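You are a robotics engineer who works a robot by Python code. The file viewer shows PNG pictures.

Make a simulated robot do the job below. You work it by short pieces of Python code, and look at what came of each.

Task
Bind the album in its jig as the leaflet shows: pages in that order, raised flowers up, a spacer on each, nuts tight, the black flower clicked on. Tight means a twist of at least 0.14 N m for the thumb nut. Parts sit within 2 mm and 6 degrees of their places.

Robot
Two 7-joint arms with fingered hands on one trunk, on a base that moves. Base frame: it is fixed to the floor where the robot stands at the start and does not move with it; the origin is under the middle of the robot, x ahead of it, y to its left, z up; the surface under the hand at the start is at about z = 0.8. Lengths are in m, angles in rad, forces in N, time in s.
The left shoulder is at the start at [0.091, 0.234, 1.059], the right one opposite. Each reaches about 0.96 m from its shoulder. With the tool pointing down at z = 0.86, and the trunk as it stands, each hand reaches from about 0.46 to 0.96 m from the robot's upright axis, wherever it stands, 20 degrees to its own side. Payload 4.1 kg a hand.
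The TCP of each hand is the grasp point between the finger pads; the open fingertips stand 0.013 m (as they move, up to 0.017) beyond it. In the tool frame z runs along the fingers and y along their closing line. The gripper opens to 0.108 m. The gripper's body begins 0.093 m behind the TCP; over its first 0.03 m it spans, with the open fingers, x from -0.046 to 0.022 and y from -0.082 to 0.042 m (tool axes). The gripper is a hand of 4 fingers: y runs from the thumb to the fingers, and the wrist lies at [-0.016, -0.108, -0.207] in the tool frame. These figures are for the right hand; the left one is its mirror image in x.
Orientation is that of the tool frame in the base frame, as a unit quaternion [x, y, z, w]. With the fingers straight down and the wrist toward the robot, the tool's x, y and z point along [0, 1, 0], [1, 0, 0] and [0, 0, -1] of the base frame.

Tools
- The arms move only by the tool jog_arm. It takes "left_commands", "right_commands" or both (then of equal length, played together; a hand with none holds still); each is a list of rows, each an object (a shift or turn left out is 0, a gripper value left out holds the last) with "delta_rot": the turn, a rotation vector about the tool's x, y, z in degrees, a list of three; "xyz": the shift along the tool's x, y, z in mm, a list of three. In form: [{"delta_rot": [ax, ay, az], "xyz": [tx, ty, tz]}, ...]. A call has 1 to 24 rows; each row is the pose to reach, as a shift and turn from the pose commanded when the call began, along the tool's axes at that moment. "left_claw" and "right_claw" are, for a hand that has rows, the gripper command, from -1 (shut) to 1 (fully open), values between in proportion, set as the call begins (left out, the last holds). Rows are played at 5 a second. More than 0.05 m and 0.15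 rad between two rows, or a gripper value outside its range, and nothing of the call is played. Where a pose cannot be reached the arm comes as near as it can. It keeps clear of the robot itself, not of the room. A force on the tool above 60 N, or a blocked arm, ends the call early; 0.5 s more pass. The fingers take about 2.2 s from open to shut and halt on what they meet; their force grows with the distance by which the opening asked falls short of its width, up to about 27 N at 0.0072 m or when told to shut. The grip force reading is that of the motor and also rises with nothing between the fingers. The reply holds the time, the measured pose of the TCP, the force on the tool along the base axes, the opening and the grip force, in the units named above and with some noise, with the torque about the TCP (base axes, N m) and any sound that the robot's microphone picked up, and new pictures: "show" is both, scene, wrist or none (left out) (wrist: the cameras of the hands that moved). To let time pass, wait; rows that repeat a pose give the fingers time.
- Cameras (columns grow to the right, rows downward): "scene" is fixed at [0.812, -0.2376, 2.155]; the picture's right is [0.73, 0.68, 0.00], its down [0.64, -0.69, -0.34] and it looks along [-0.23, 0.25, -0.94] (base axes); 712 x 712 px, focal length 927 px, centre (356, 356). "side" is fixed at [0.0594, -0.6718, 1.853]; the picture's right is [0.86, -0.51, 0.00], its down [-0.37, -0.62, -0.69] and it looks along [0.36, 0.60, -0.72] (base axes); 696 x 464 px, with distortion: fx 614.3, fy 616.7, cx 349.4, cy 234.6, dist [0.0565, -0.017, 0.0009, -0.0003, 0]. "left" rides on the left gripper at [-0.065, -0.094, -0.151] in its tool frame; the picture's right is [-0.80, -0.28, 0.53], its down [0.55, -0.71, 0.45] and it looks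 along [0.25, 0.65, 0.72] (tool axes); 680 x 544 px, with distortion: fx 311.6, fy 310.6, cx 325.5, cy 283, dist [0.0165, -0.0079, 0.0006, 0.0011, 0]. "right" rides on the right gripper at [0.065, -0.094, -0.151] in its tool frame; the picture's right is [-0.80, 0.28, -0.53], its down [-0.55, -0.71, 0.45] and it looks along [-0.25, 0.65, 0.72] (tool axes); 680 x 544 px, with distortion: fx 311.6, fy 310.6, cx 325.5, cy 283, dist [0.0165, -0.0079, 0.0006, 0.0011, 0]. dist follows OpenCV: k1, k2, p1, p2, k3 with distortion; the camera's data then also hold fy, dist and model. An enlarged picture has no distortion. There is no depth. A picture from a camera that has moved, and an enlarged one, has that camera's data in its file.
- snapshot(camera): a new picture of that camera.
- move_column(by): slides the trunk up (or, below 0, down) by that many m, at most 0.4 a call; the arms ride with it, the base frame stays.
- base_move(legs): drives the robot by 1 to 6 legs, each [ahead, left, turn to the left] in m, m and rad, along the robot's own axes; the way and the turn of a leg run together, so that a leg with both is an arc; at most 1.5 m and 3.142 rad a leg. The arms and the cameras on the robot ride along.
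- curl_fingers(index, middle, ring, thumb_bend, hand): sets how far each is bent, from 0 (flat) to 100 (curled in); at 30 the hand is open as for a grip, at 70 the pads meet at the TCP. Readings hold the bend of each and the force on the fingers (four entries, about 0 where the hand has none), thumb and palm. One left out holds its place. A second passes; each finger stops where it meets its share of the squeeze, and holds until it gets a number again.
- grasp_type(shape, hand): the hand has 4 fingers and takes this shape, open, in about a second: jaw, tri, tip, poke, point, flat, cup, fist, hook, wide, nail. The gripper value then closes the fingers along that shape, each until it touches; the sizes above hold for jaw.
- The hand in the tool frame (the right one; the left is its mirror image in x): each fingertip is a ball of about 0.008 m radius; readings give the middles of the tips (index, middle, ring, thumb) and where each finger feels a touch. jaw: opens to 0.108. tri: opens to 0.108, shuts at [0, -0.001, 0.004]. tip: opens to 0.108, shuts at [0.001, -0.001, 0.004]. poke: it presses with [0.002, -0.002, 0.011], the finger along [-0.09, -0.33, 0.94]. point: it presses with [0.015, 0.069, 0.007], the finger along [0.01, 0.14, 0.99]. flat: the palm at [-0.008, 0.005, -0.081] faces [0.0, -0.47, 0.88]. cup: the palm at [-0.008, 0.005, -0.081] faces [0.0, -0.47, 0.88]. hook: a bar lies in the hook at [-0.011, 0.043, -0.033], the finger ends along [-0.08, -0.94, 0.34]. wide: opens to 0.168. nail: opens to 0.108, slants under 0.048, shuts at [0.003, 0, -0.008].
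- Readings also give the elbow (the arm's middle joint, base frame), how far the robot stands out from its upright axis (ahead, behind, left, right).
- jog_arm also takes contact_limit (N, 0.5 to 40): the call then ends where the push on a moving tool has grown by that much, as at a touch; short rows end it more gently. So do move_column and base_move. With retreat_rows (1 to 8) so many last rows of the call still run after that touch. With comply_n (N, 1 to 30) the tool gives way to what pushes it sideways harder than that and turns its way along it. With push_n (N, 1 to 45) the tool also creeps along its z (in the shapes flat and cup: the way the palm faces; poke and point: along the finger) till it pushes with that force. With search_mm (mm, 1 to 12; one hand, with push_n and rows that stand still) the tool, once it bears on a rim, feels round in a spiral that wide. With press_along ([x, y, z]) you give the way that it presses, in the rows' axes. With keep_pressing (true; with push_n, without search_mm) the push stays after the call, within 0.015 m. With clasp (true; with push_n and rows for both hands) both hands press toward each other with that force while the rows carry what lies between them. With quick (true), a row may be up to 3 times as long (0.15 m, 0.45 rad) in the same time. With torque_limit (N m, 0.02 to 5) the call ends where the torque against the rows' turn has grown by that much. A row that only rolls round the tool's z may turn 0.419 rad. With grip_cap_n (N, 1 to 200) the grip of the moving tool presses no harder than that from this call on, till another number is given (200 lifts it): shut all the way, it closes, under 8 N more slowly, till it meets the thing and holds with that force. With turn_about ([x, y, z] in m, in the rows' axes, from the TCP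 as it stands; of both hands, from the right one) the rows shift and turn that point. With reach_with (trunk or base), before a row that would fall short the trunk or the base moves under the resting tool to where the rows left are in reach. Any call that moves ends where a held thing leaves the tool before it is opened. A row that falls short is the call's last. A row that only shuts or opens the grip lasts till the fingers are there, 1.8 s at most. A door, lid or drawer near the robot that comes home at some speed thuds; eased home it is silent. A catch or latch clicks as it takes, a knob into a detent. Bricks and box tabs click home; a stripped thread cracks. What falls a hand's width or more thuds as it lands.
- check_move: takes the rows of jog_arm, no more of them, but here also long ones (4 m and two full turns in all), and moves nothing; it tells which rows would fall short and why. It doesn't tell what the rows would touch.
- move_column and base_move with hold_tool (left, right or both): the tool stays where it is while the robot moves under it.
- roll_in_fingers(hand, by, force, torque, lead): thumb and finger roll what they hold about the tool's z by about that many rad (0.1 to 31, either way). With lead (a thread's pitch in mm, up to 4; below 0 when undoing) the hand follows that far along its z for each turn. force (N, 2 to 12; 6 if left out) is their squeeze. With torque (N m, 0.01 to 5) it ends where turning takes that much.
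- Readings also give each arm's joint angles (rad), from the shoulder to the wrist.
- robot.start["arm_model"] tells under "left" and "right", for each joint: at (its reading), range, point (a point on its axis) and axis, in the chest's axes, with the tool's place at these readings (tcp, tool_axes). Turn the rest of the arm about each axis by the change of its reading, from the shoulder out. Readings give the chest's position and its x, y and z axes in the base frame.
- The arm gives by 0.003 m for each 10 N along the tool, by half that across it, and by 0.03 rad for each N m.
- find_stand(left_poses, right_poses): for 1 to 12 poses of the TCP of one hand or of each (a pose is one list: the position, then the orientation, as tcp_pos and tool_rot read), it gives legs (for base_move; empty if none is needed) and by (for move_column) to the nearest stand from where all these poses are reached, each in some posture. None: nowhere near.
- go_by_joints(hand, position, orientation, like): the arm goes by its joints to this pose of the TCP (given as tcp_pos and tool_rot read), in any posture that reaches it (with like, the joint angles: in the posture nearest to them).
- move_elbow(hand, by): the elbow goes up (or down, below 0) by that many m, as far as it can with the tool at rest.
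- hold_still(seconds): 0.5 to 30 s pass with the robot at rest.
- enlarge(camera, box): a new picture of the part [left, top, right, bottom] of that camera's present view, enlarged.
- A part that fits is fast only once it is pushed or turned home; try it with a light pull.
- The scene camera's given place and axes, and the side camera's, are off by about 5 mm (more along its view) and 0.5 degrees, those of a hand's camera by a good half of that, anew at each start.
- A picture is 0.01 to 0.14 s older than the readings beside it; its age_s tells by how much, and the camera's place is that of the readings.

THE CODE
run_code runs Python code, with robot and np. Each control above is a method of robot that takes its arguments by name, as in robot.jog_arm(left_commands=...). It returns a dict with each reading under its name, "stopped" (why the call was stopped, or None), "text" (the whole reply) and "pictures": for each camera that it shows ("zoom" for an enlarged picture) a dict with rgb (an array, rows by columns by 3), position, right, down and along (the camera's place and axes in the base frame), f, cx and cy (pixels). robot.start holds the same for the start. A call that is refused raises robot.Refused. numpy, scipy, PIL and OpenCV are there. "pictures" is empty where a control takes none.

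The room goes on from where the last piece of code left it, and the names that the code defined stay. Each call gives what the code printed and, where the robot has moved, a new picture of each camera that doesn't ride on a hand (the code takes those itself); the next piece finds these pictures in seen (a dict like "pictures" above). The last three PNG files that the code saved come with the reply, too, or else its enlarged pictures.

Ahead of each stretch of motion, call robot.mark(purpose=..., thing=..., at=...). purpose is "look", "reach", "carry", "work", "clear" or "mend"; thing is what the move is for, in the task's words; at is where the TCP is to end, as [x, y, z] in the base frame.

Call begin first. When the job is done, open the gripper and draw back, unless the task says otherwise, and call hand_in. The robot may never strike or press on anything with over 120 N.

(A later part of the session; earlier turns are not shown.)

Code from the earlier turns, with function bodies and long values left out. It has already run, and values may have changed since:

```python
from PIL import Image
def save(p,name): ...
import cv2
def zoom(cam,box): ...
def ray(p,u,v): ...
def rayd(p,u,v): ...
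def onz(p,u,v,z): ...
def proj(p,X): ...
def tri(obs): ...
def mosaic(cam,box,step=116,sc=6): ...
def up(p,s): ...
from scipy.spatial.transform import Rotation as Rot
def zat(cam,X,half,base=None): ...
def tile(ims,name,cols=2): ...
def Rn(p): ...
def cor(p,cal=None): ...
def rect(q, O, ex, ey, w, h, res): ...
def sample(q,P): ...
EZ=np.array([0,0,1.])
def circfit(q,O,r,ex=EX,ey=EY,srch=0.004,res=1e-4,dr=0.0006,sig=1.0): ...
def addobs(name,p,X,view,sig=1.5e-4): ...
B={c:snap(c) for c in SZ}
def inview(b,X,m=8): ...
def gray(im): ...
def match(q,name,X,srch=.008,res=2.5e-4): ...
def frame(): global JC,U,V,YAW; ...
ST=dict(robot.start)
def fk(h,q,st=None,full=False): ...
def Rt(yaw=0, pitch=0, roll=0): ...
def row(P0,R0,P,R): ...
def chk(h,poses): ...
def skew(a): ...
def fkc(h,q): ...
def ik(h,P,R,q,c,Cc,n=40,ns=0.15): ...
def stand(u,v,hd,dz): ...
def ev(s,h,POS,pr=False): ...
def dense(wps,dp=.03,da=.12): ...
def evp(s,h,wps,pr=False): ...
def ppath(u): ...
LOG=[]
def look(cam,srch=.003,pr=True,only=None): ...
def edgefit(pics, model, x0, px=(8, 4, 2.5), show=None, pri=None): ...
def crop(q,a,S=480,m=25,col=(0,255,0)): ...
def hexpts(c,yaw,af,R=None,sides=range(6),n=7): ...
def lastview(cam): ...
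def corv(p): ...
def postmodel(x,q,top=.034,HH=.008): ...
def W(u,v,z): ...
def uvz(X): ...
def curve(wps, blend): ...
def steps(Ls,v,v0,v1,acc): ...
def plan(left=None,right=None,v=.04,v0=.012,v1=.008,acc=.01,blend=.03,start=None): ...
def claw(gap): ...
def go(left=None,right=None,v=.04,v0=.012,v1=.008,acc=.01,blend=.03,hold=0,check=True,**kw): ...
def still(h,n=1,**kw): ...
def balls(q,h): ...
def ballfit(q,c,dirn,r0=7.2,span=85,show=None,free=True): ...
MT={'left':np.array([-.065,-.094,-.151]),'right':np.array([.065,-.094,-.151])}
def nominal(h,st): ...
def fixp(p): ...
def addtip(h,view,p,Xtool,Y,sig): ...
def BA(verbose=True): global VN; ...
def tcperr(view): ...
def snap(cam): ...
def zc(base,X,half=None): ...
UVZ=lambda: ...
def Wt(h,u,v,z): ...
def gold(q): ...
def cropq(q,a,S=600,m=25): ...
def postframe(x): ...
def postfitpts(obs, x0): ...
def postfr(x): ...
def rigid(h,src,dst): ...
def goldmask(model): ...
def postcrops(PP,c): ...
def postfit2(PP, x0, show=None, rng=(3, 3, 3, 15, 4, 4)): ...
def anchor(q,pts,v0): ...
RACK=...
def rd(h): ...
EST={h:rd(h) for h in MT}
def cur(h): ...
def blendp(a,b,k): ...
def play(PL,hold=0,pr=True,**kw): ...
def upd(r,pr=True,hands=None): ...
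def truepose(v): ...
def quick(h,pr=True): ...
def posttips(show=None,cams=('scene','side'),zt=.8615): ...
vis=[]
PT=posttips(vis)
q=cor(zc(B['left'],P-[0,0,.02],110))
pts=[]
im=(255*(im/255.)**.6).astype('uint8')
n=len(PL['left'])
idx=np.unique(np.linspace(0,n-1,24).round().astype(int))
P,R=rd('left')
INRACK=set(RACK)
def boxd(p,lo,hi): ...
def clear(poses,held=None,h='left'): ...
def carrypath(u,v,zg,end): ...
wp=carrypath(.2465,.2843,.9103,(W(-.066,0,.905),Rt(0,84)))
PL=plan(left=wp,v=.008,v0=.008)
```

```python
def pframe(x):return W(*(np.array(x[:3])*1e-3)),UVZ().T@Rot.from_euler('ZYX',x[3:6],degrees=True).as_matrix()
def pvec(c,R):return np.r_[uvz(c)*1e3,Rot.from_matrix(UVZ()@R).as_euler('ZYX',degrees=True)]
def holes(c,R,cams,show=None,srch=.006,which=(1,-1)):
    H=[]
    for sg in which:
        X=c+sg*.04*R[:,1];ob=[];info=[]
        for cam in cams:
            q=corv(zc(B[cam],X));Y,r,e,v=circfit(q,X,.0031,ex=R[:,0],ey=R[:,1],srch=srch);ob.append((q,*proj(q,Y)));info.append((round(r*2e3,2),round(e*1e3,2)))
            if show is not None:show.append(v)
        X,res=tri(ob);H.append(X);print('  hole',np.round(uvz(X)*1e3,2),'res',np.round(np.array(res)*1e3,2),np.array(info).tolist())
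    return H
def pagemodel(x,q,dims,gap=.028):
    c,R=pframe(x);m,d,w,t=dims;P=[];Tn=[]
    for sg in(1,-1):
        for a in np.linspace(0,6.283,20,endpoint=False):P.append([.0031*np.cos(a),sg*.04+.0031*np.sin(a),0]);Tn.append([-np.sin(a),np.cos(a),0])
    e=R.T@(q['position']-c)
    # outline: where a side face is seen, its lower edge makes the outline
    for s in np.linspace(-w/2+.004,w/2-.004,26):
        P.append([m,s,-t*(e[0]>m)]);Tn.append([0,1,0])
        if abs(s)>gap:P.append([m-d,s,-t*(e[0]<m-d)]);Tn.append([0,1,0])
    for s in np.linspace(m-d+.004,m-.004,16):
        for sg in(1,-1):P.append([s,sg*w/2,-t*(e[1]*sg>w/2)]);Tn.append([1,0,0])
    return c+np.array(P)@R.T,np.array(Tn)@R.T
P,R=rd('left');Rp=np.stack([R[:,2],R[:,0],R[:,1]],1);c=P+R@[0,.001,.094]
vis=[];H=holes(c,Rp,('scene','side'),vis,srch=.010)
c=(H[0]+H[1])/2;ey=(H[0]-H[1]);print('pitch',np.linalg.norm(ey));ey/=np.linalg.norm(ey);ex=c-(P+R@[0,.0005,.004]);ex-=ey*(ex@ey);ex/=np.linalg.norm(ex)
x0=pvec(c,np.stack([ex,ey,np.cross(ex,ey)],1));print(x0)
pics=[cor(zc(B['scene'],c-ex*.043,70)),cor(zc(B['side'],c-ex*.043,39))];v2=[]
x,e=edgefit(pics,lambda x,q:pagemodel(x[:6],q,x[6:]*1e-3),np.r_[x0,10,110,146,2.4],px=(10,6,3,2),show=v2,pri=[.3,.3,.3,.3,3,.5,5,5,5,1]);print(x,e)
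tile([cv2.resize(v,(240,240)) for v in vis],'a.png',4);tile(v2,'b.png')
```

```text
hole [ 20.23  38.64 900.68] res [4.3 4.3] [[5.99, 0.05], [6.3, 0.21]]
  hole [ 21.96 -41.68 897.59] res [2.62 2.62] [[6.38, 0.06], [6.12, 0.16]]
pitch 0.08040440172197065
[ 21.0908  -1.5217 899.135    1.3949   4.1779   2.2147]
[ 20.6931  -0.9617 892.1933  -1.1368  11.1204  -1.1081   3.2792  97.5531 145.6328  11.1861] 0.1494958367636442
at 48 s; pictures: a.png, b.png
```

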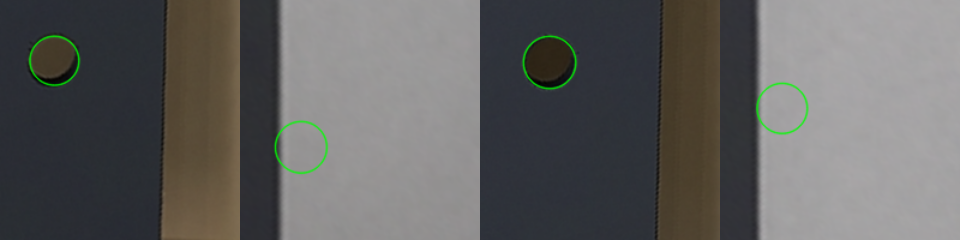

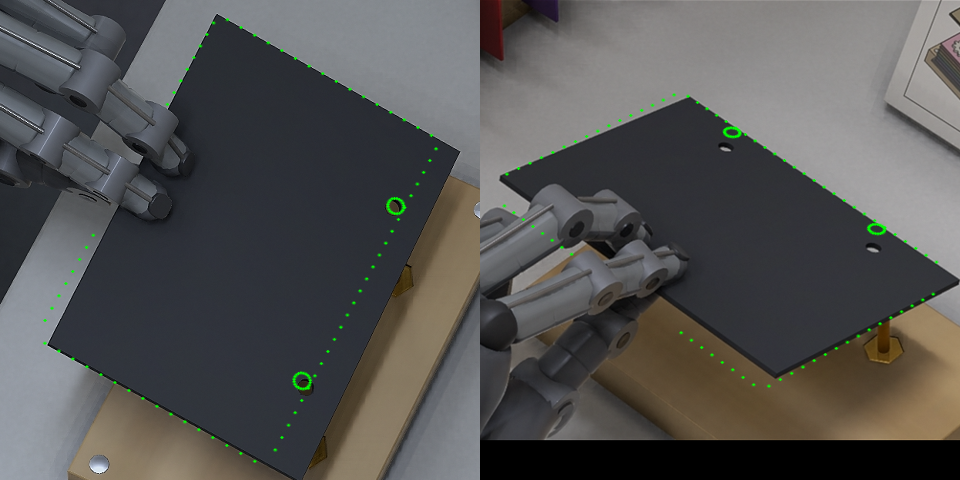

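```python
def circscore(q,Xs,R,r=.0031):
    a=np.linspace(0,6.283,32,endpoint=False);d=np.cos(a)[:,None]*R[:,0]+np.sin(a)[:,None]*R[:,1]
    i=sample(q,Xs[:,None]+d*(r-.0006));o=sample(q,Xs[:,None]+d*(r+.0006));o2=sample(q,Xs[:,None]+d*(r+.0016))
    return (np.sqrt(np.linalg.norm(i-o,axis=2))-.7*np.sqrt(np.linalg.norm(o2-o,axis=2))).mean(1)
def holes(c,R,cams,show=None,srch=.006,which=(1,-1),rng=.02,pr=True):
    H=[]
    for sg in which:
        X=c+sg*.04*R[:,1];ob=[];info=[]
        for k,cam in enumerate(cams):
            q=corv(zc(B[cam],X))
            if k==1:
                d=X-ob[0][0]['position'];d/=np.linalg.norm(d);Xs=X+np.arange(-rng,rng,.0002)[:,None]*d;X=Xs[circscore(q,Xs,R).argmax()]
            Y,r,e,v=circfit(q,X,.0031,ex=R[:,0],ey=R[:,1],srch=srch if k==0 else .0008);ob.append((q,*proj(q,Y)));info.append((round(r*2e3,2),round(e*1e3,2)));X=Y
            if show is not None:show.append(v)
        X,res=tri(ob);H.append(X)
        if pr:print('  hole',np.round(uvz(X)*1e3,2),'res',np.round(np.array(res)*1e3,2),np.array(info).tolist())
    return H
def pagepose(H):
    P,R=rd('left');c=(H[0]+H[1])/2;ey=(H[0]-H[1]);ey/=np.linalg.norm(ey);ex=c-(P+R@[0,.0005,.004]);ex-=ey*(ex@ey);ex/=np.linalg.norm(ex)
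    return c,np.stack([ex,ey,np.cross(ex,ey)],1)
P,R=rd('left');Rp=np.stack([R[:,2],R[:,0],R[:,1]],1)@Rot.from_euler('y',8,degrees=True).as_matrix();c=P+R@[0,0,.004]+Rp[:,0]*.088
vis=[];H=holes(c,Rp,('scene','side'),vis,srch=.010);c,Rp=pagepose(H);H=holes(c,Rp,('scene','side'),vis,srch=.002,rng=.003);c,Rp=pagepose(H)
x0=pvec(c,Rp);print(x0,np.linalg.norm(H[0]-H[1]))
pics=[cor(zc(B['scene'],c-Rp[:,0]*.043,70)),cor(zc(B['side'],c-Rp[:,0]*.043,39))];v2=[]
x,e=edgefit(pics,lambda x,q:pagemodel(x[:6],q,x[6:]*1e-3),np.r_[x0,12,110,146,2.4],px=(10,6,3,2),show=v2,pri=[.1,.1,.1,.1,3,.2,5,5,5,.3]);print(x,e)
tile([cv2.resize(v,(200,200)) for v in vis],'a.png',8);tile(v2,'b.png')
```

```text
hole [ 19.81  41.57 882.81] res [0.12 0.12] [[6.18, 0.04], [6.24, 0.1]]
  hole [ 20.9  -38.4  880.38] res [0.04 0.04] [[6.5, 0.03], [6.16, 0.1]]
  hole [ 19.8   41.56 882.93] res [0.11 0.11] [[6.21, 0.04], [6.21, 0.05]]
  hole [ 20.91 -38.42 880.39] res [0.05 0.05] [[6.51, 0.03], [6.21, 0.04]]
[ 20.3552   1.5677 881.6603   1.3302  16.2965   1.8901] 0.08002305310726954
[ 20.3717   1.6434 881.5005   1.3625  16.6469   1.9502  14.0072 108.0996 146.8513   2.3373] 0.16345709580119563
at 48 s; pictures: a.png, b.png
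```

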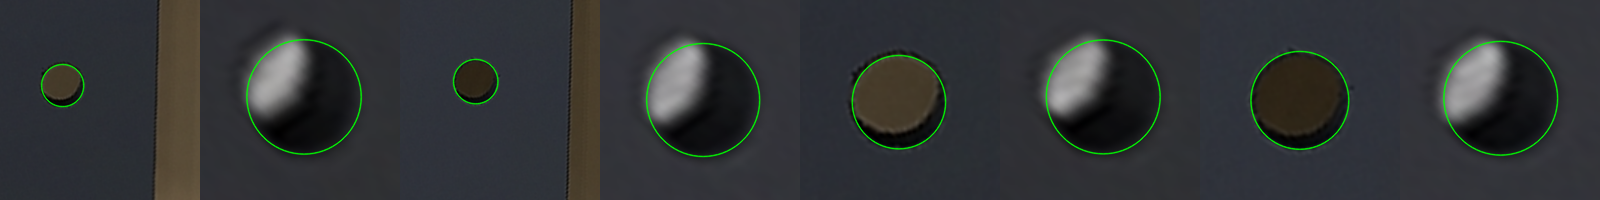

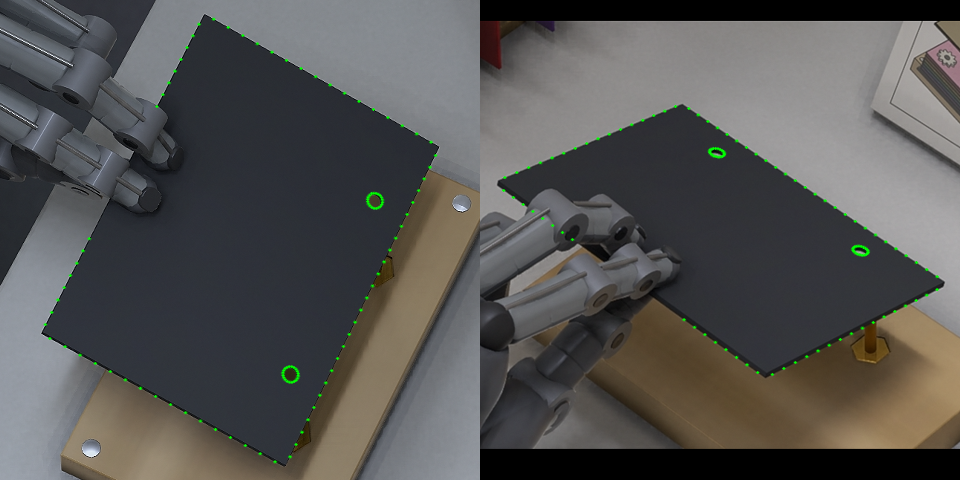

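```python
DIMC=np.array([14,108,146.8,2.4])*1e-3
def ptarget(z,tilt,t):
    m=(PT['L']+PT['R'])/2*1e3;d=PT['L']-PT['R']
    return np.array([m[0]+t*1e3/2*np.sin(np.radians(tilt)),m[1],z,-np.degrees(np.arctan2(d[0],d[1])),tilt,0])
def pagefit(x0,dims,show=None,srch=.003,rng=.004,cams=('scene','side')):
    c,Rp=pframe(x0);H=holes(c,Rp,cams,show,srch=srch,rng=rng);c,Rp=pagepose(H);x0=pvec(c,Rp)
    pics=[cor(zc(B['scene'],c-Rp[:,0]*.04,66)),cor(zc(B['side'],c-Rp[:,0]*.04,39))]
    x,e=edgefit(pics,lambda x,q:pagemodel(x,q,dims),x0,px=(6,3,2),show=show,pri=[.1,.1,.1,.1,3,.2])
    print('  page',np.round(x0,2),np.round(x,2),'pitch',round(np.linalg.norm(H[0]-H[1])*1e3,2),'res',round(e,2));return x
xp=x[:6].copy();tg=ptarget(867.8,9,.0024)
mid=tg.copy();mid[2]=876
go(left=[rigid('left',pframe(xp),pframe(mid)),rigid('left',pframe(xp),pframe(tg))],v=.014,v0=.008,v1=.004,blend=.01);print(ST['left_fingertips'])
vis=[];xp=pagefit(tg,DIMC,vis);print(xp-tg)
B['left']=snap('left');vis.append(zc(B['left'],W(.025,0,.862),70)['rgb'])
tile([cv2.resize(v,(400,400)) for v in vis],'a.png',4)
```

```text
t 49.2 stopped: None {'left_touch': [[-0.0099, 0.0011, 0.0041], [0.0101, 0.0004, 0.0032], None, [-0.0009, -0.0011, 0.0039]]}
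  left [-62.8   4.1 879.7] ypr [ 128.2   87.6 -129.5] F [ 0.7 -0.   0. ] gap 0.0001 grip 15.0 [7.0, 5.1, 0.0, 0.0, 12.3] q [ 0.47  0.47 -1.4   1.3  -1.64 -1.74  2.23]
[[-0.01, 0.0055, 0.0059], [0.0094, 0.0061, 0.0039], [0.0265, -0.0057, -0.0704], [-0.0009, -0.0064, 0.0013]]
  hole [ 25.24  40.06 867.32] res [0.01 0.01] [[6.41, 0.05], [6.16, 0.04]]
  hole [ 24.79 -39.9  868.95] res [0.03 0.03] [[6.36, 0.04], [6.16, 0.04]]
  page [ 25.02   0.08 868.13  -0.49   8.28  -1.18] [ 24.99   0.09 868.08  -0.52   9.23  -1.11] pitch 79.97 res 0.18
[-0.2491  0.1931  0.2752 -0.2456  0.234  -1.1109]
at 49 s; pictures: scene, side, a.png
```

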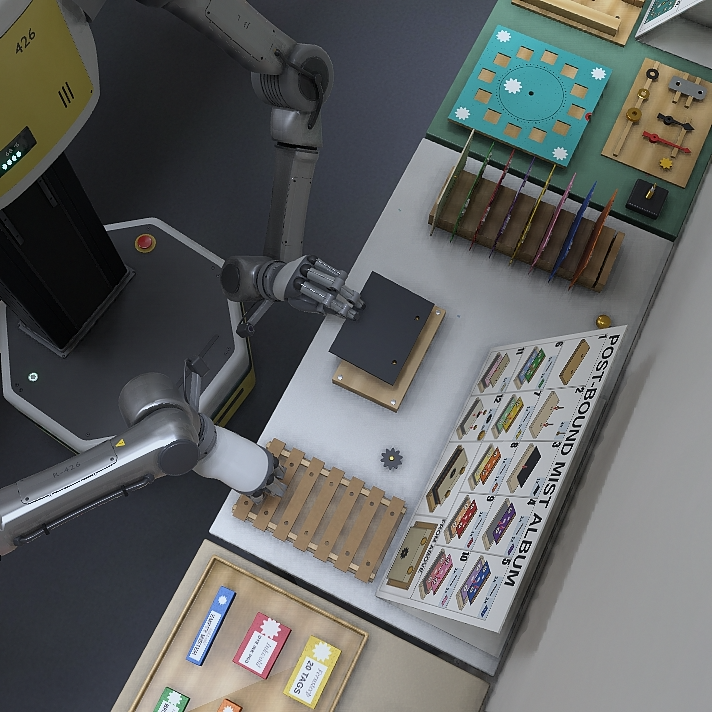

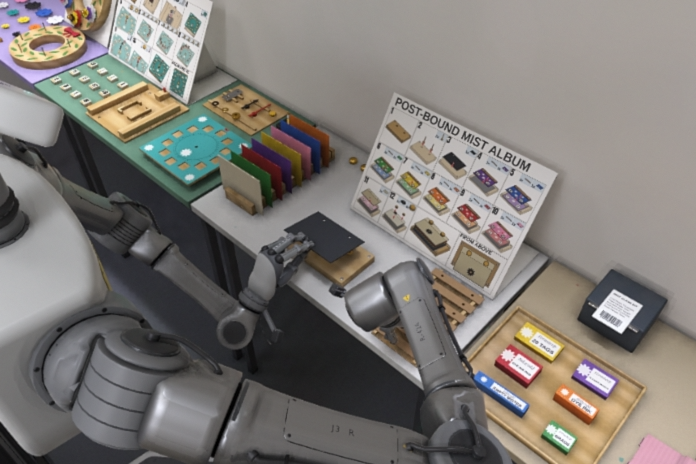

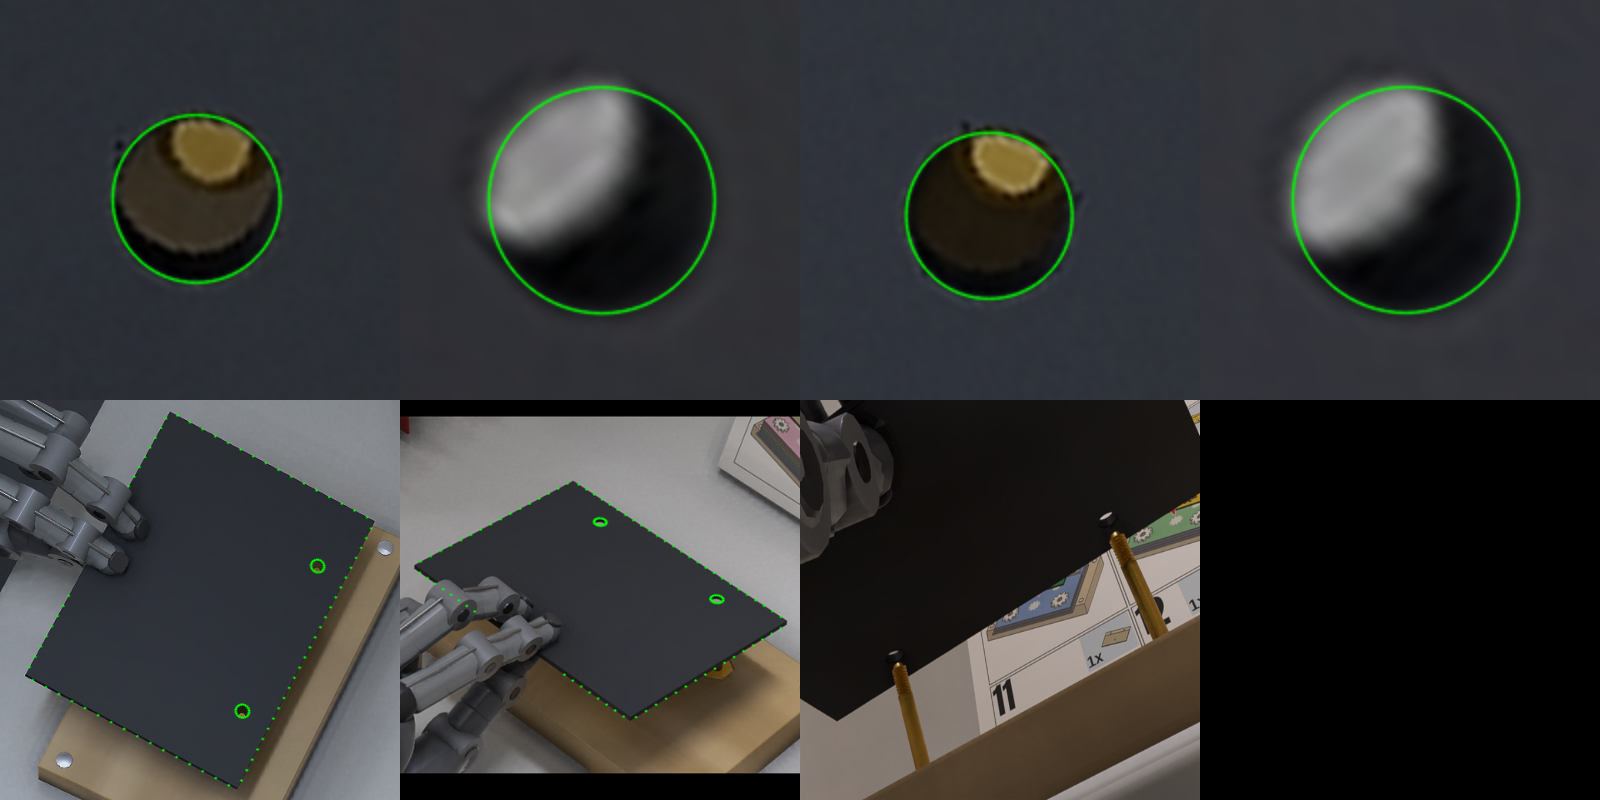

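```python
def upd(r,pr=True,hands=None):
    for k in list(ST):
        if k.endswith('_touch'):del ST[k]
    for k,v in r.items():
        if k not in('pictures','text'):ST[k]=v
    LOG.append({k:v for k,v in r.items() if k!='pictures'})
    known=set(robot.start.keys())
    if pr:
        hs=hands or('left','right')
        print('t',r.get('t'),'stopped:',r.get('stopped'),{k:v for k,v in r.items() if k not in known and 'joints allow' not in k and not k.endswith('_touch') and not(k.split('_')[0] in MT and k.split('_')[0] not in hs)})
        for h in hs:
            P,R=rd(h);e=Rot.from_matrix(Rt().T@R).as_euler('ZYX',degrees=True)
            print(' ',h,np.round(uvz(P)*1e3,1),'ypr',np.round([-e[0],-e[2],e[1]],1),'F',np.round(UVZ()@r[h+'_contact_force'],1),'gap',r[h+'_finger_gap'],'grip',r[h+'_finger_force'],r[h+'_finger forces'][:5],'q',np.round(r[h+'_joint angles'],2))
    return r
def thread(xp,sched,t,**kw):
    src=pframe(xp);PL={'left':[rigid('left',src,pframe(ptarget(z,tl,t))) for z,tl in sched]}
    print('  end TCP',uvz(PL['left'][-1][0])*1e3,clear(PL['left']));return play(PL,**kw)
robot.mark(purpose='carry',thing='black back cover onto the posts',at=W(-.061,0,.851).tolist())
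r=thread(xp,[(866.5,9),(864,9),(861,9),(857,9),(852,10),(847,11),(842,12),(837,13),(833,14),(831,14)],.0024,contact_limit=3);print(ST['left_fingertips'])
B['left']=snap('left')
tile([zc(B['scene'],W(-.02,0,.85),66)['rgb'],zc(B['side'],W(-.04,0,.84),39)['rgb'],zc(B['left'],W(-.07,0,.83),150)['rgb']],'a.png',3)
```

```text
end TCP [-61.1759   1.7083 849.9326] {'table': (0.002, 9)}
t 51.7 stopped: None {}
  left [-62.1   1.9 850.7] ypr [-1.3 86.9 -0.6] F [-0.1 -0.3  0.1] gap 0.0001 grip 15.1 [6.5, 6.1, 0.1, 0.0, 12.8] q [ 0.44  0.45 -1.41  1.27 -1.6  -1.7   2.25]
[[-0.0096, 0.0061, 0.0038], [0.0083, 0.0061, 0.0037], [0.0265, -0.0057, -0.0704], [-0.0009, -0.0064, 0.0013]]
at 52 s; pictures: scene, side
```

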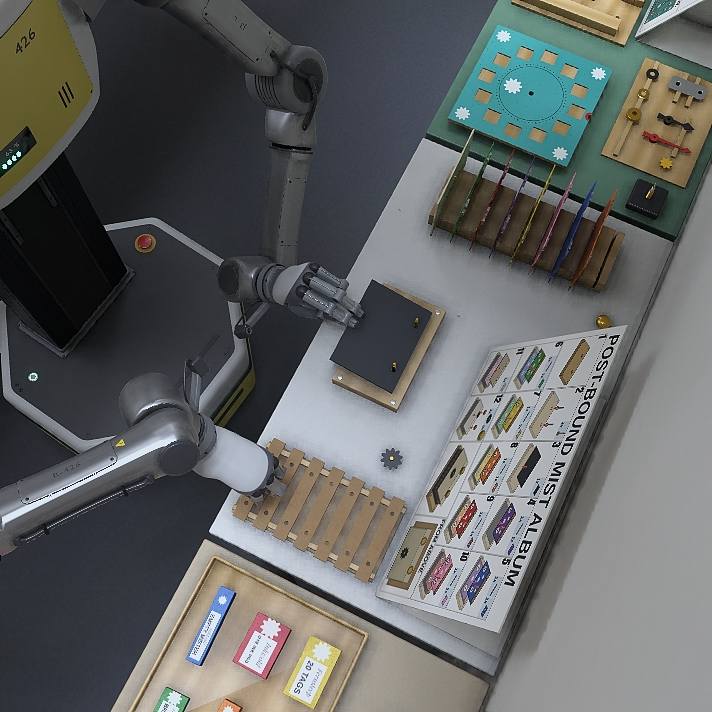

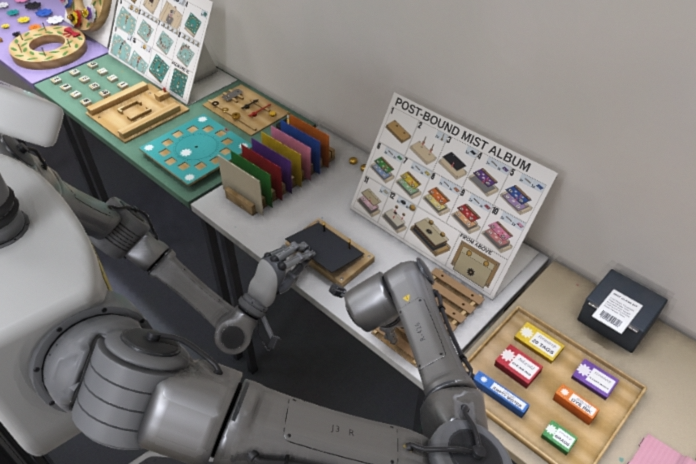

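```python
_tile=tile
def tile(ims,name,cols=2):
    _tile(ims,name,cols);im=Image.open(name)
    if max(im.size)>1800:im.resize((im.width*1800//max(im.size),im.height*1800//max(im.size)),Image.LANCZOS).save(name)
v0=zc(B['side'],W(-.06,0,.83),30)['rgb']
robot.mark(purpose='clear',thing='black back cover',at=W(-.087,0,.853).tolist())
still('left',1,left_claw=claw(.008));print(ST['left_fingertips'])
v1=zc(B['side'],W(-.04,0,.83),39)['rgb']
P,R=cur('left')
go(left=[(P-.026*U+[0,0,.002],R)],v=.007,v0=.005,v1=.007)
tile([v0,v1,zc(B['side'],W(-.03,0,.83),39)['rgb'],cv2.resize(zc(B['scene'],W(-.02,0,.83),66)['rgb'],(464,464))],'a.png',2)
```

```text
t 52.9 stopped: None {'left_mean force': [0.23, -0.13, -0.02]}
  left [-62.2   1.8 850.9] ypr [-1.3 86.9 -0.6] F [-0.5 -0.4 -0.2] gap 0.0063 grip 0.0 [0.0, 0.0, 0.0, 0.0, 0.1] q [ 0.44  0.45 -1.41  1.27 -1.6  -1.7   2.24]
[[-0.0096, 0.0101, 0.0048], [0.0075, 0.0115, 0.0046], [0.0265, -0.0057, -0.0704], [-0.0011, -0.0106, 0.0029]]
t 54.4 stopped: None {}
  left [-87.5   3.3 852.8] ypr [-1.2 86.8 -0.6] F [ 0.3 -0.8  0.1] gap 0.0081 grip 0.0 [0.0, 0.0, 0.1, 0.1, 0.0] q [ 0.42  0.46 -1.44  1.32 -1.61 -1.74  2.2 ]
at 54 s; pictures: scene, side, a.png
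```

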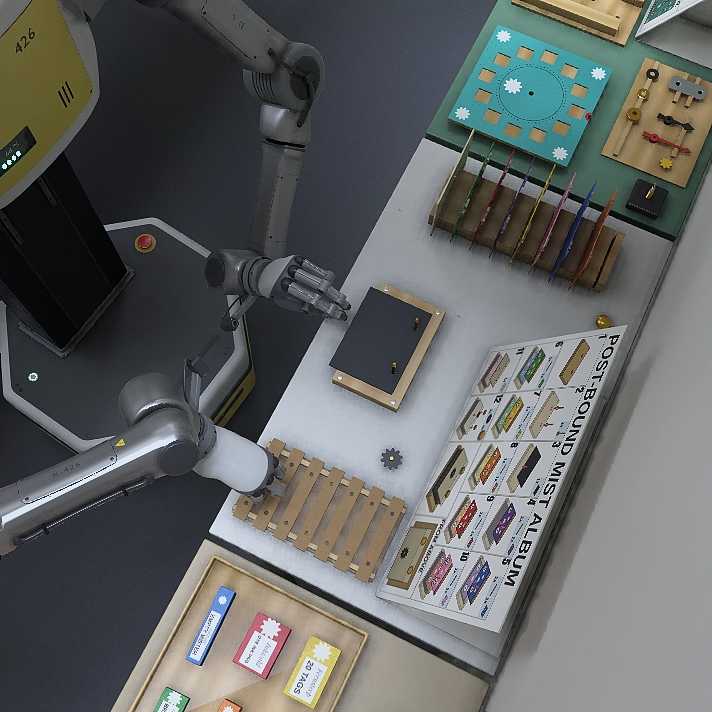

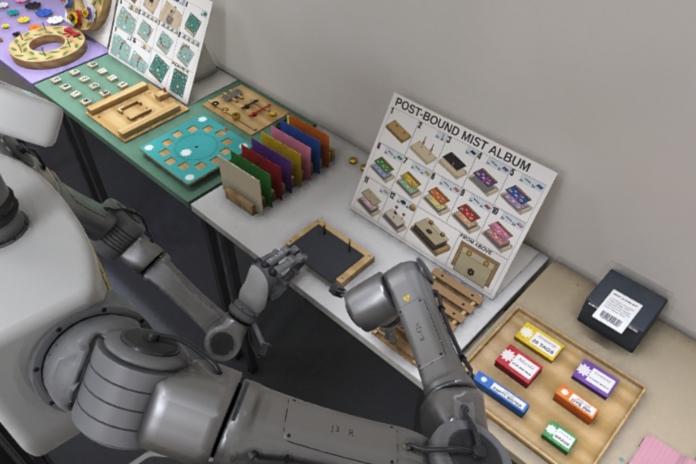

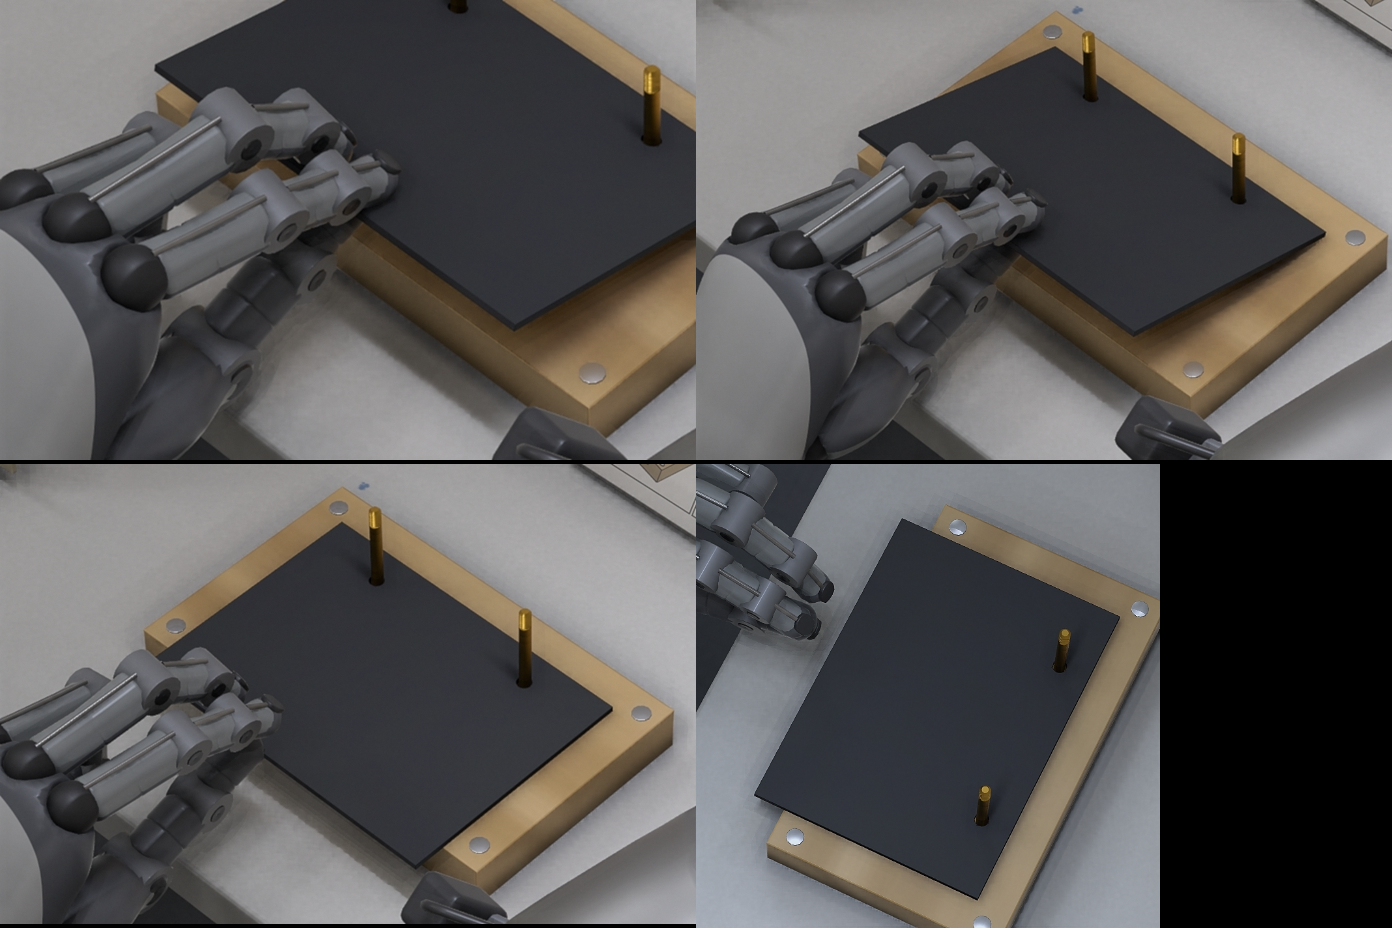

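```python
def topage(name,right=None,**kw):
    u,v,z=RACK[name];P,R=cur('left');du={'beige':.003}.get(name,.0003)
    wp=[(P+[0,0,.05]+.004*U,R@Rot.from_euler('x',10,degrees=True).as_matrix()),(W(.015,.07,.985),Rt(0,42))]
    wp+=[(W(u-.015 if u>.04 else u+.005,v-.05,z+.075),Rt(1.6,5)),(W(u+du,v,z+.035),Rt(1.6)),(W(u+du,v,z+.008),Rt(1.6))]
    print('  clear',clear(plan(left=wp,v=.008,v0=.008)['left'][:-3]))
    robot.mark(purpose='reach',thing=name+(' page' if name!='beige' else ' front cover'),at=W(u,v,z-.005).tolist())
    return go(left=wp,right=right,v=.04,v1=.008,left_claw=claw(.013),**kw)
def grippage(name):
    u,v,z=RACK[name];du={'beige':.003}.get(name,.0003)
    r=go(left=[(W(u+du,v,z-.005),Rt(1.6))],v=.006,v0=.005,v1=.004,contact_limit=4)
    assert not r['stopped']
    r=still('left',1,left_claw=-1,grip_cap_n=15);print(ST['left_fingertips'],ST.get('left_touch'))
    assert ST['left_finger forces'][4]>4
def carry(name,end,right=None,**kw):
    u,v,z=RACK[name];P,R=cur('left');p=uvz(P)
    wp=carrypath(p[0],p[1],p[2],end);cl=clear(plan(left=wp,v=.008,v0=.008)['left'],name);print('  clear',cl)
    assert min(c[0] for c in cl.values())>.004
    robot.mark(purpose='carry',thing=name+(' page' if name!='beige' else ' front cover'),at=end[0].tolist())
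    r=go(left=wp,right=right,v=.036,v0=.008,v1=.006,**kw);INRACK.discard(name);return r
PT=posttips();print(PT)
print(np.round(Rot.from_matrix(Rt().T@cur('left')[1]@Rot.from_euler('x',10,degrees=True).as_matrix()).as_euler('ZYX',degrees=True),1))
topage('purple')
B['left']=snap('left');P,R=rd('left');v0=zc(B['left'],P-[0,0,.01],110)['rgb'];v1=zc(B['side'],P-[0,0,.01],30)['rgb']
tile([v0,v1],'a.png')
```

```text
{'L': array([0.0248, 0.0399, 0.8628]), 'R': array([ 0.0247, -0.04  ,  0.8624])}
[  1.3  -0.7 -76.9]
  clear {'yellow': (0.025, 61), 'red': (0.023, 61), 'purple': (0.011, 61), 'table': (0.023, 0)}
t 58.8 stopped: None {}
  left [ 81.8 279.4 916.6] ypr [ 1.6 -0.  -0.2] F [-0.7  0.6  0.2] gap 0.0146 grip 0.0 [0.0, 0.1, 0.0, 0.0, 0.1] q [ 0.66  1.22 -0.9   1.9   0.68 -1.07  1.14]
at 59 s; pictures: scene, side, a.png
```

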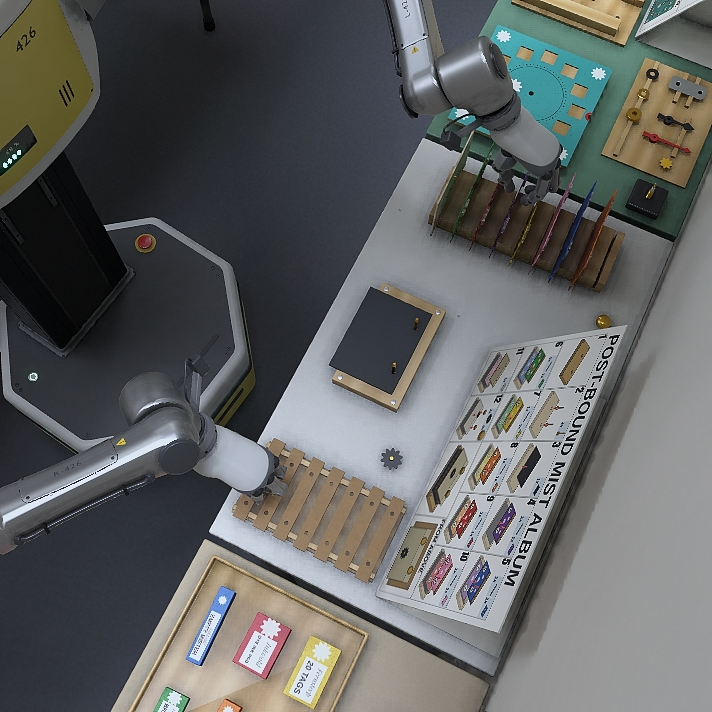

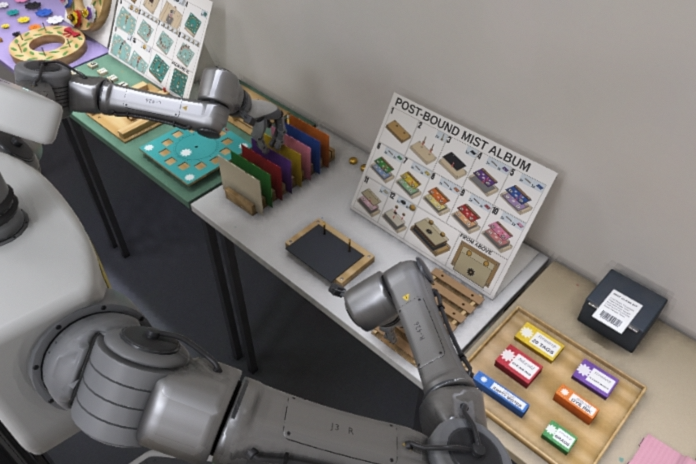

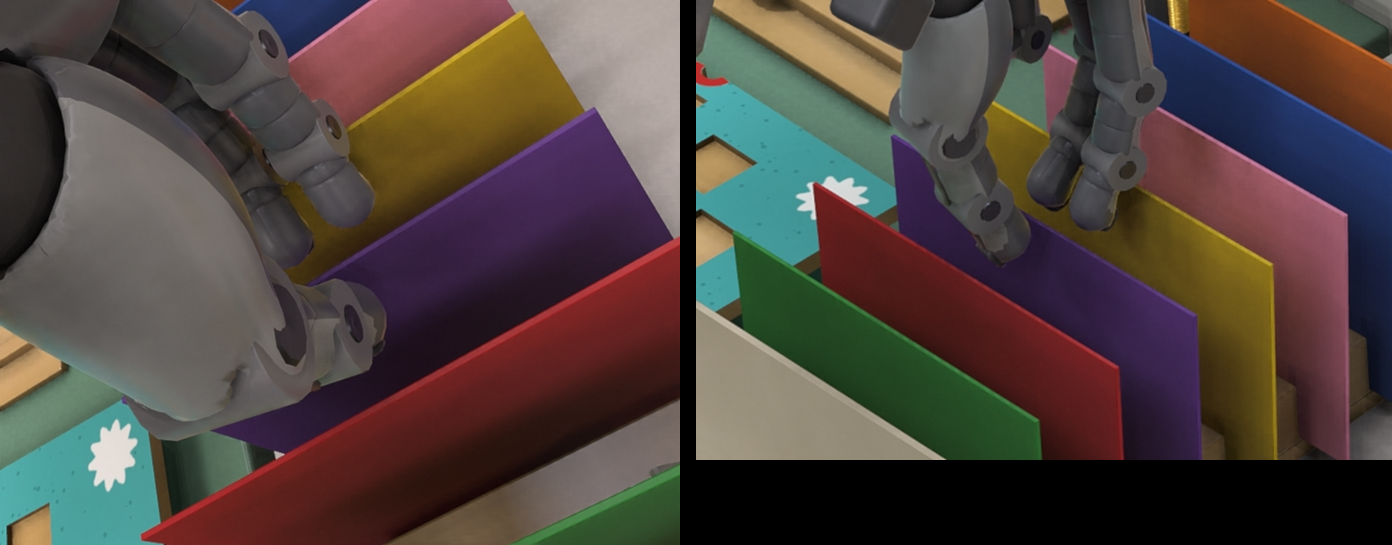

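```python
grippage('purple')
carry('purple',(W(-.060,0,.890),Rt(0,90)));print(ST['left_fingertips'])
def pagefirst(lever,droop=8,show=None):
    P,R=rd('left');Rp=np.stack([R[:,2],R[:,0],R[:,1]],1)@Rot.from_euler('y',droop,degrees=True).as_matrix();c=P+R@[0,0,.004]+Rp[:,0]*lever
    H=holes(c,Rp,('scene','side'),None,srch=.008,pr=False);return pvec(*pagepose(H))
x0=pagefirst(.082);c,Rp=pframe(x0);vis=[];H=holes(c,Rp,('scene','side'),vis,srch=.002,rng=.003);c,Rp=pagepose(H);x0=pvec(c,Rp);print(x0)
pics=[cor(zc(B['scene'],c-Rp[:,0]*.043,70)),cor(zc(B['side'],c-Rp[:,0]*.043,39))]
x,e=edgefit(pics,lambda x,q:pagemodel(x[:6],q,x[6:]*1e-3),np.r_[x0,13,104,141,1.6],px=(10,6,3,2),show=vis,pri=[.1,.1,.1,.1,3,.2,5,5,5,.3]);print(x,e)
tile([cv2.resize(v,(480,480)) for v in vis],'a.png',3)
```

```text
t 60.0 stopped: None {}
  left [ 81.2 279.9 905.4] ypr [ 1.6 -0.  -0.2] F [-1.  -0.1  0.8] gap 0.014 grip 0.2 [0.1, 1.7, 0.1, 0.0, 0.0] q [ 0.64  1.2  -0.91  1.88  0.65 -1.05  1.14]
t 61.1 stopped: None {'left_mean force': [-0.54, -0.15, 0.56]}
  left [ 81.5 280.1 905. ] ypr [ 1.6 -0.  -0.2] F [-0.5  0.2  0.2] gap 0.0001 grip 15.4 [3.4, 2.9, 0.0, 0.1, 6.3] q [ 0.64  1.2  -0.91  1.88  0.66 -1.05  1.14]
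[[-0.0082, 0.005, 0.004], [0.0089, 0.0052, 0.0034], [0.0263, -0.0071, -0.0607], [-0.0009, -0.009, 0.0037]] [[-0.0088, -0.0011, 0.004], [0.009, -0.0002, 0.0039], None, [-0.0009, -0.0019, 0.0028]]
  clear {'yellow': (0.014, 0), 'red': (0.013, 0), 'table': (0.005, 0)}
t 66.8 stopped: None {}
  left [-59.7   0.6 890.8] ypr [ 0.1 89.8 -0. ] F [ 0.5 -0.  -0.1] gap 0.0001 grip 15.3 [7.2, 6.2, 0.1, 0.1, 13.4] q [ 0.49  0.48 -1.43  1.36 -1.59 -1.74  2.15]
[[-0.01, 0.005, 0.0037], [0.0089, 0.0041, 0.0044], [0.0278, -0.0052, -0.0712], [-0.0005, -0.0078, 0.0033]]
  hole [ 24.48  39.95 878.45] res [0.01 0.01] [[6.18, 0.02], [6.11, 0.04]]
  hole [ 25.11 -40.03 878.38] res [0.01 0.01] [[6.17, 0.02], [6.01, 0.03]]
[ 24.794   -0.0438 878.4125   0.4623   9.0573   0.0507]
[ 24.7738  -0.0385 878.4466   0.4703   8.241    0.0534  10.9947 101.9542 140.8585   1.4634] 0.15409000711581983
at 67 s; pictures: scene, side, a.png
```

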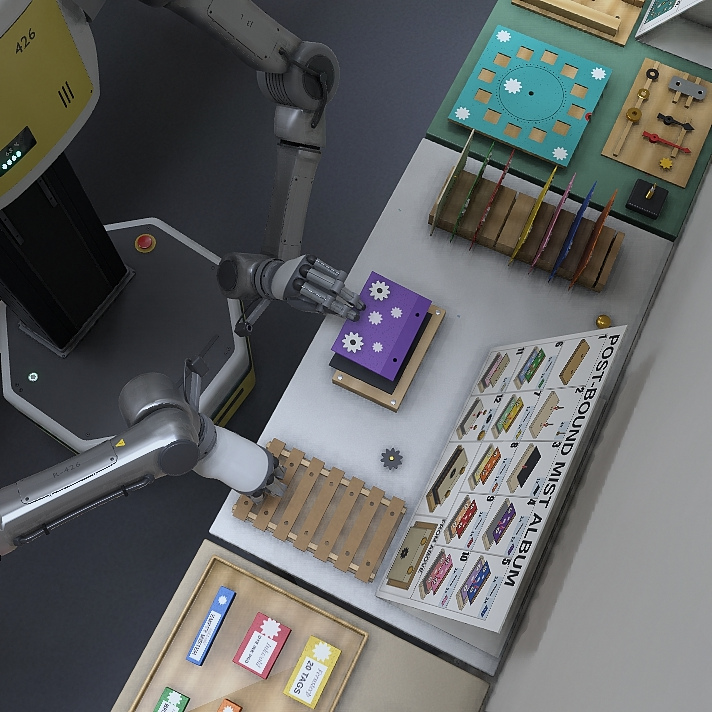

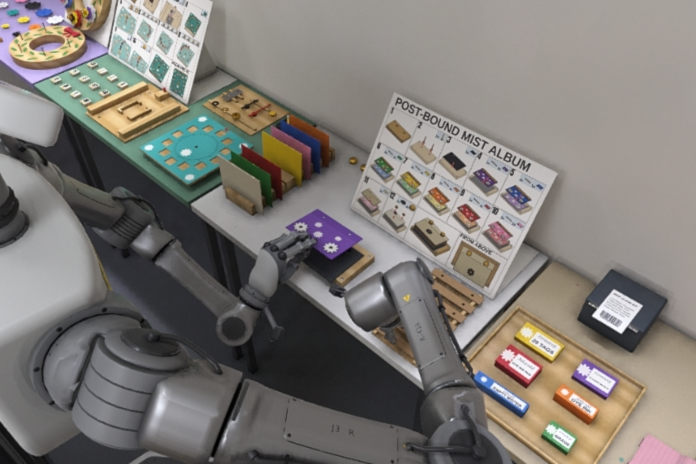

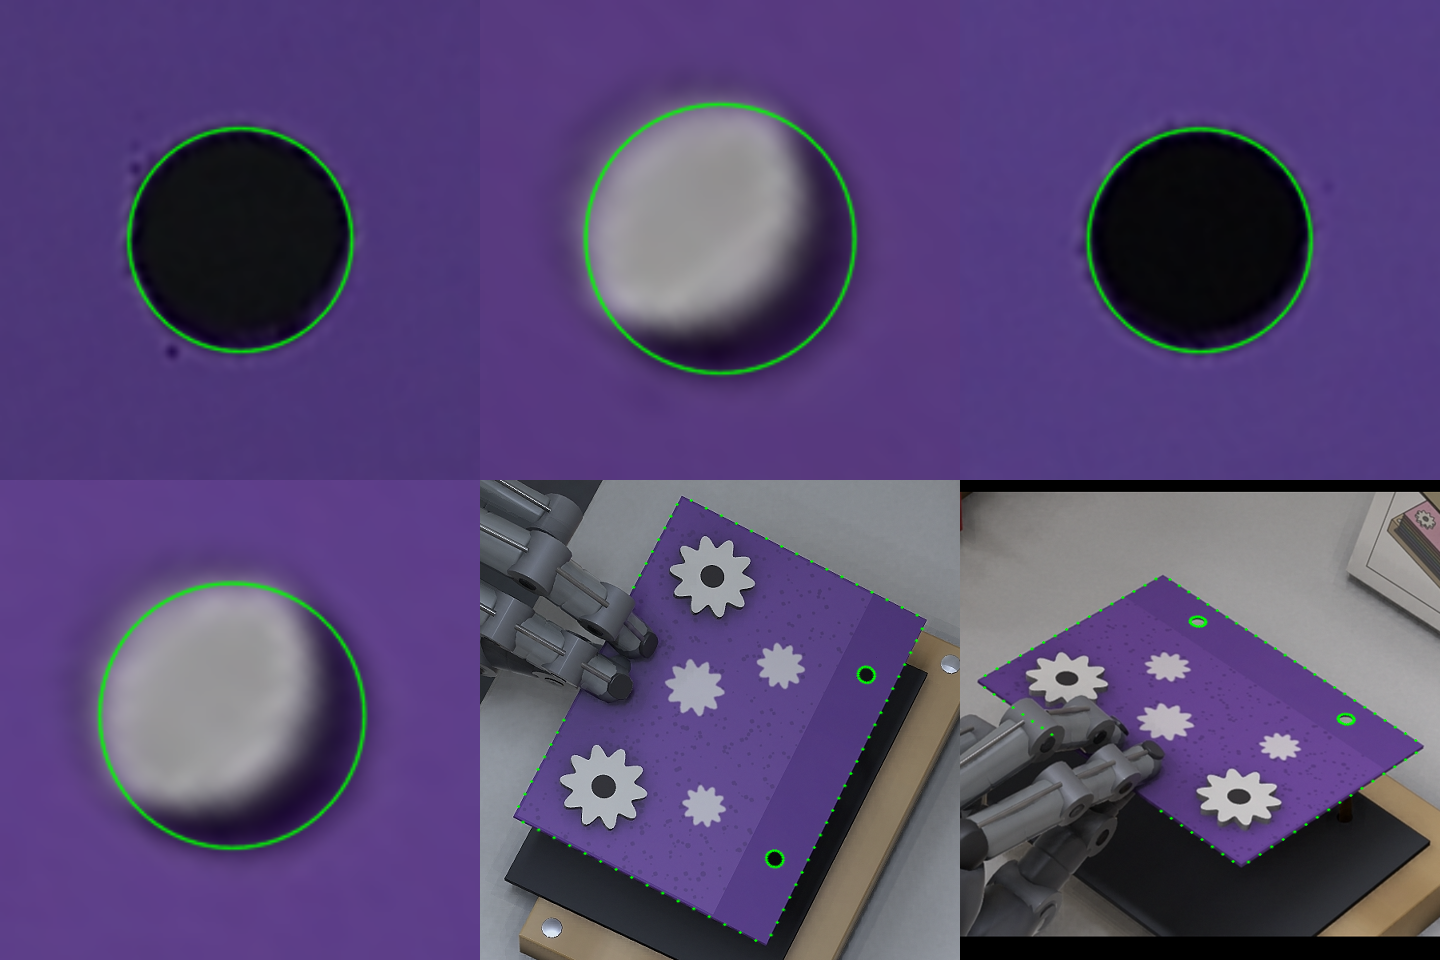

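```python
DIMP=np.array([11,102,140.9,1.5])*1e-3
def sched(xp,zend,tend=14):
    z0=xp[2];out=[];zs=[z for z in(872,867.5,864.5,862,859,855,850,845,840,836,833) if zend+1.2<z<z0-1.5]+[zend]
    t0=min(max(xp[4],7),10)
    for z in zs:
        f=np.clip((860-z)/max(860-zend,1e-3),0,1) if zend<856 else np.clip((866-z)/(866-zend),0,1)
        out.append((z,t0+(tend-t0)*f))
    return out
def showjig(name='a.png',z=.84,extra=[]):
    tile([cv2.resize(zc(B['scene'],W(-.005,0,z),62)['rgb'],(600,600)),cv2.resize(zc(B['side'],W(-.01,0,z),36)['rgb'],(900,600))]+extra,name,2)
robot.mark(purpose='carry',thing='purple page onto the posts',at=W(-.06,0,.852).tolist())
xp=x[:6].copy();r=thread(xp,sched(xp,831.5),.0015,contact_limit=3)
showjig()
def rackview(name='b.png'):
    M=mosaic('scene',[420,115,650,320]);M['cam']='scene';im=rect(cor(M),W(.115,.28,.910),-V,-U,.17,.32,.0004);im=(np.clip(im/255.*1.6,0,1)**.8*255).astype('uint8')
    for k in INRACK:
        u,v,z=RACK[k]
        for s in(-.07,-.035,0,.035,.07):cv2.circle(im,(int(im.shape[1]//2-(v+s-.28)/.0004),int(round(im.shape[0]//2-(u-s*.028-.115)/.0004))),2,(255,255,255),-1)
    Image.fromarray(np.rot90(im)).save(name)
rackview()
```

```text
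end TCP [-58.0944   1.0387 851.79  ] {'table': (0.006, 11)}
t 69.7 stopped: None {}
  left [-57.4   0.4 853.1] ypr [-0.6 84.2 -0. ] F [ 0.3 -0.9  0.3] gap 0.0001 grip 15.2 [7.4, 6.6, 0.0, 0.0, 13.5] q [ 0.46  0.46 -1.43  1.31 -1.54 -1.7   2.2 ]
at 70 s; pictures: scene, side, a.png, b.png
```

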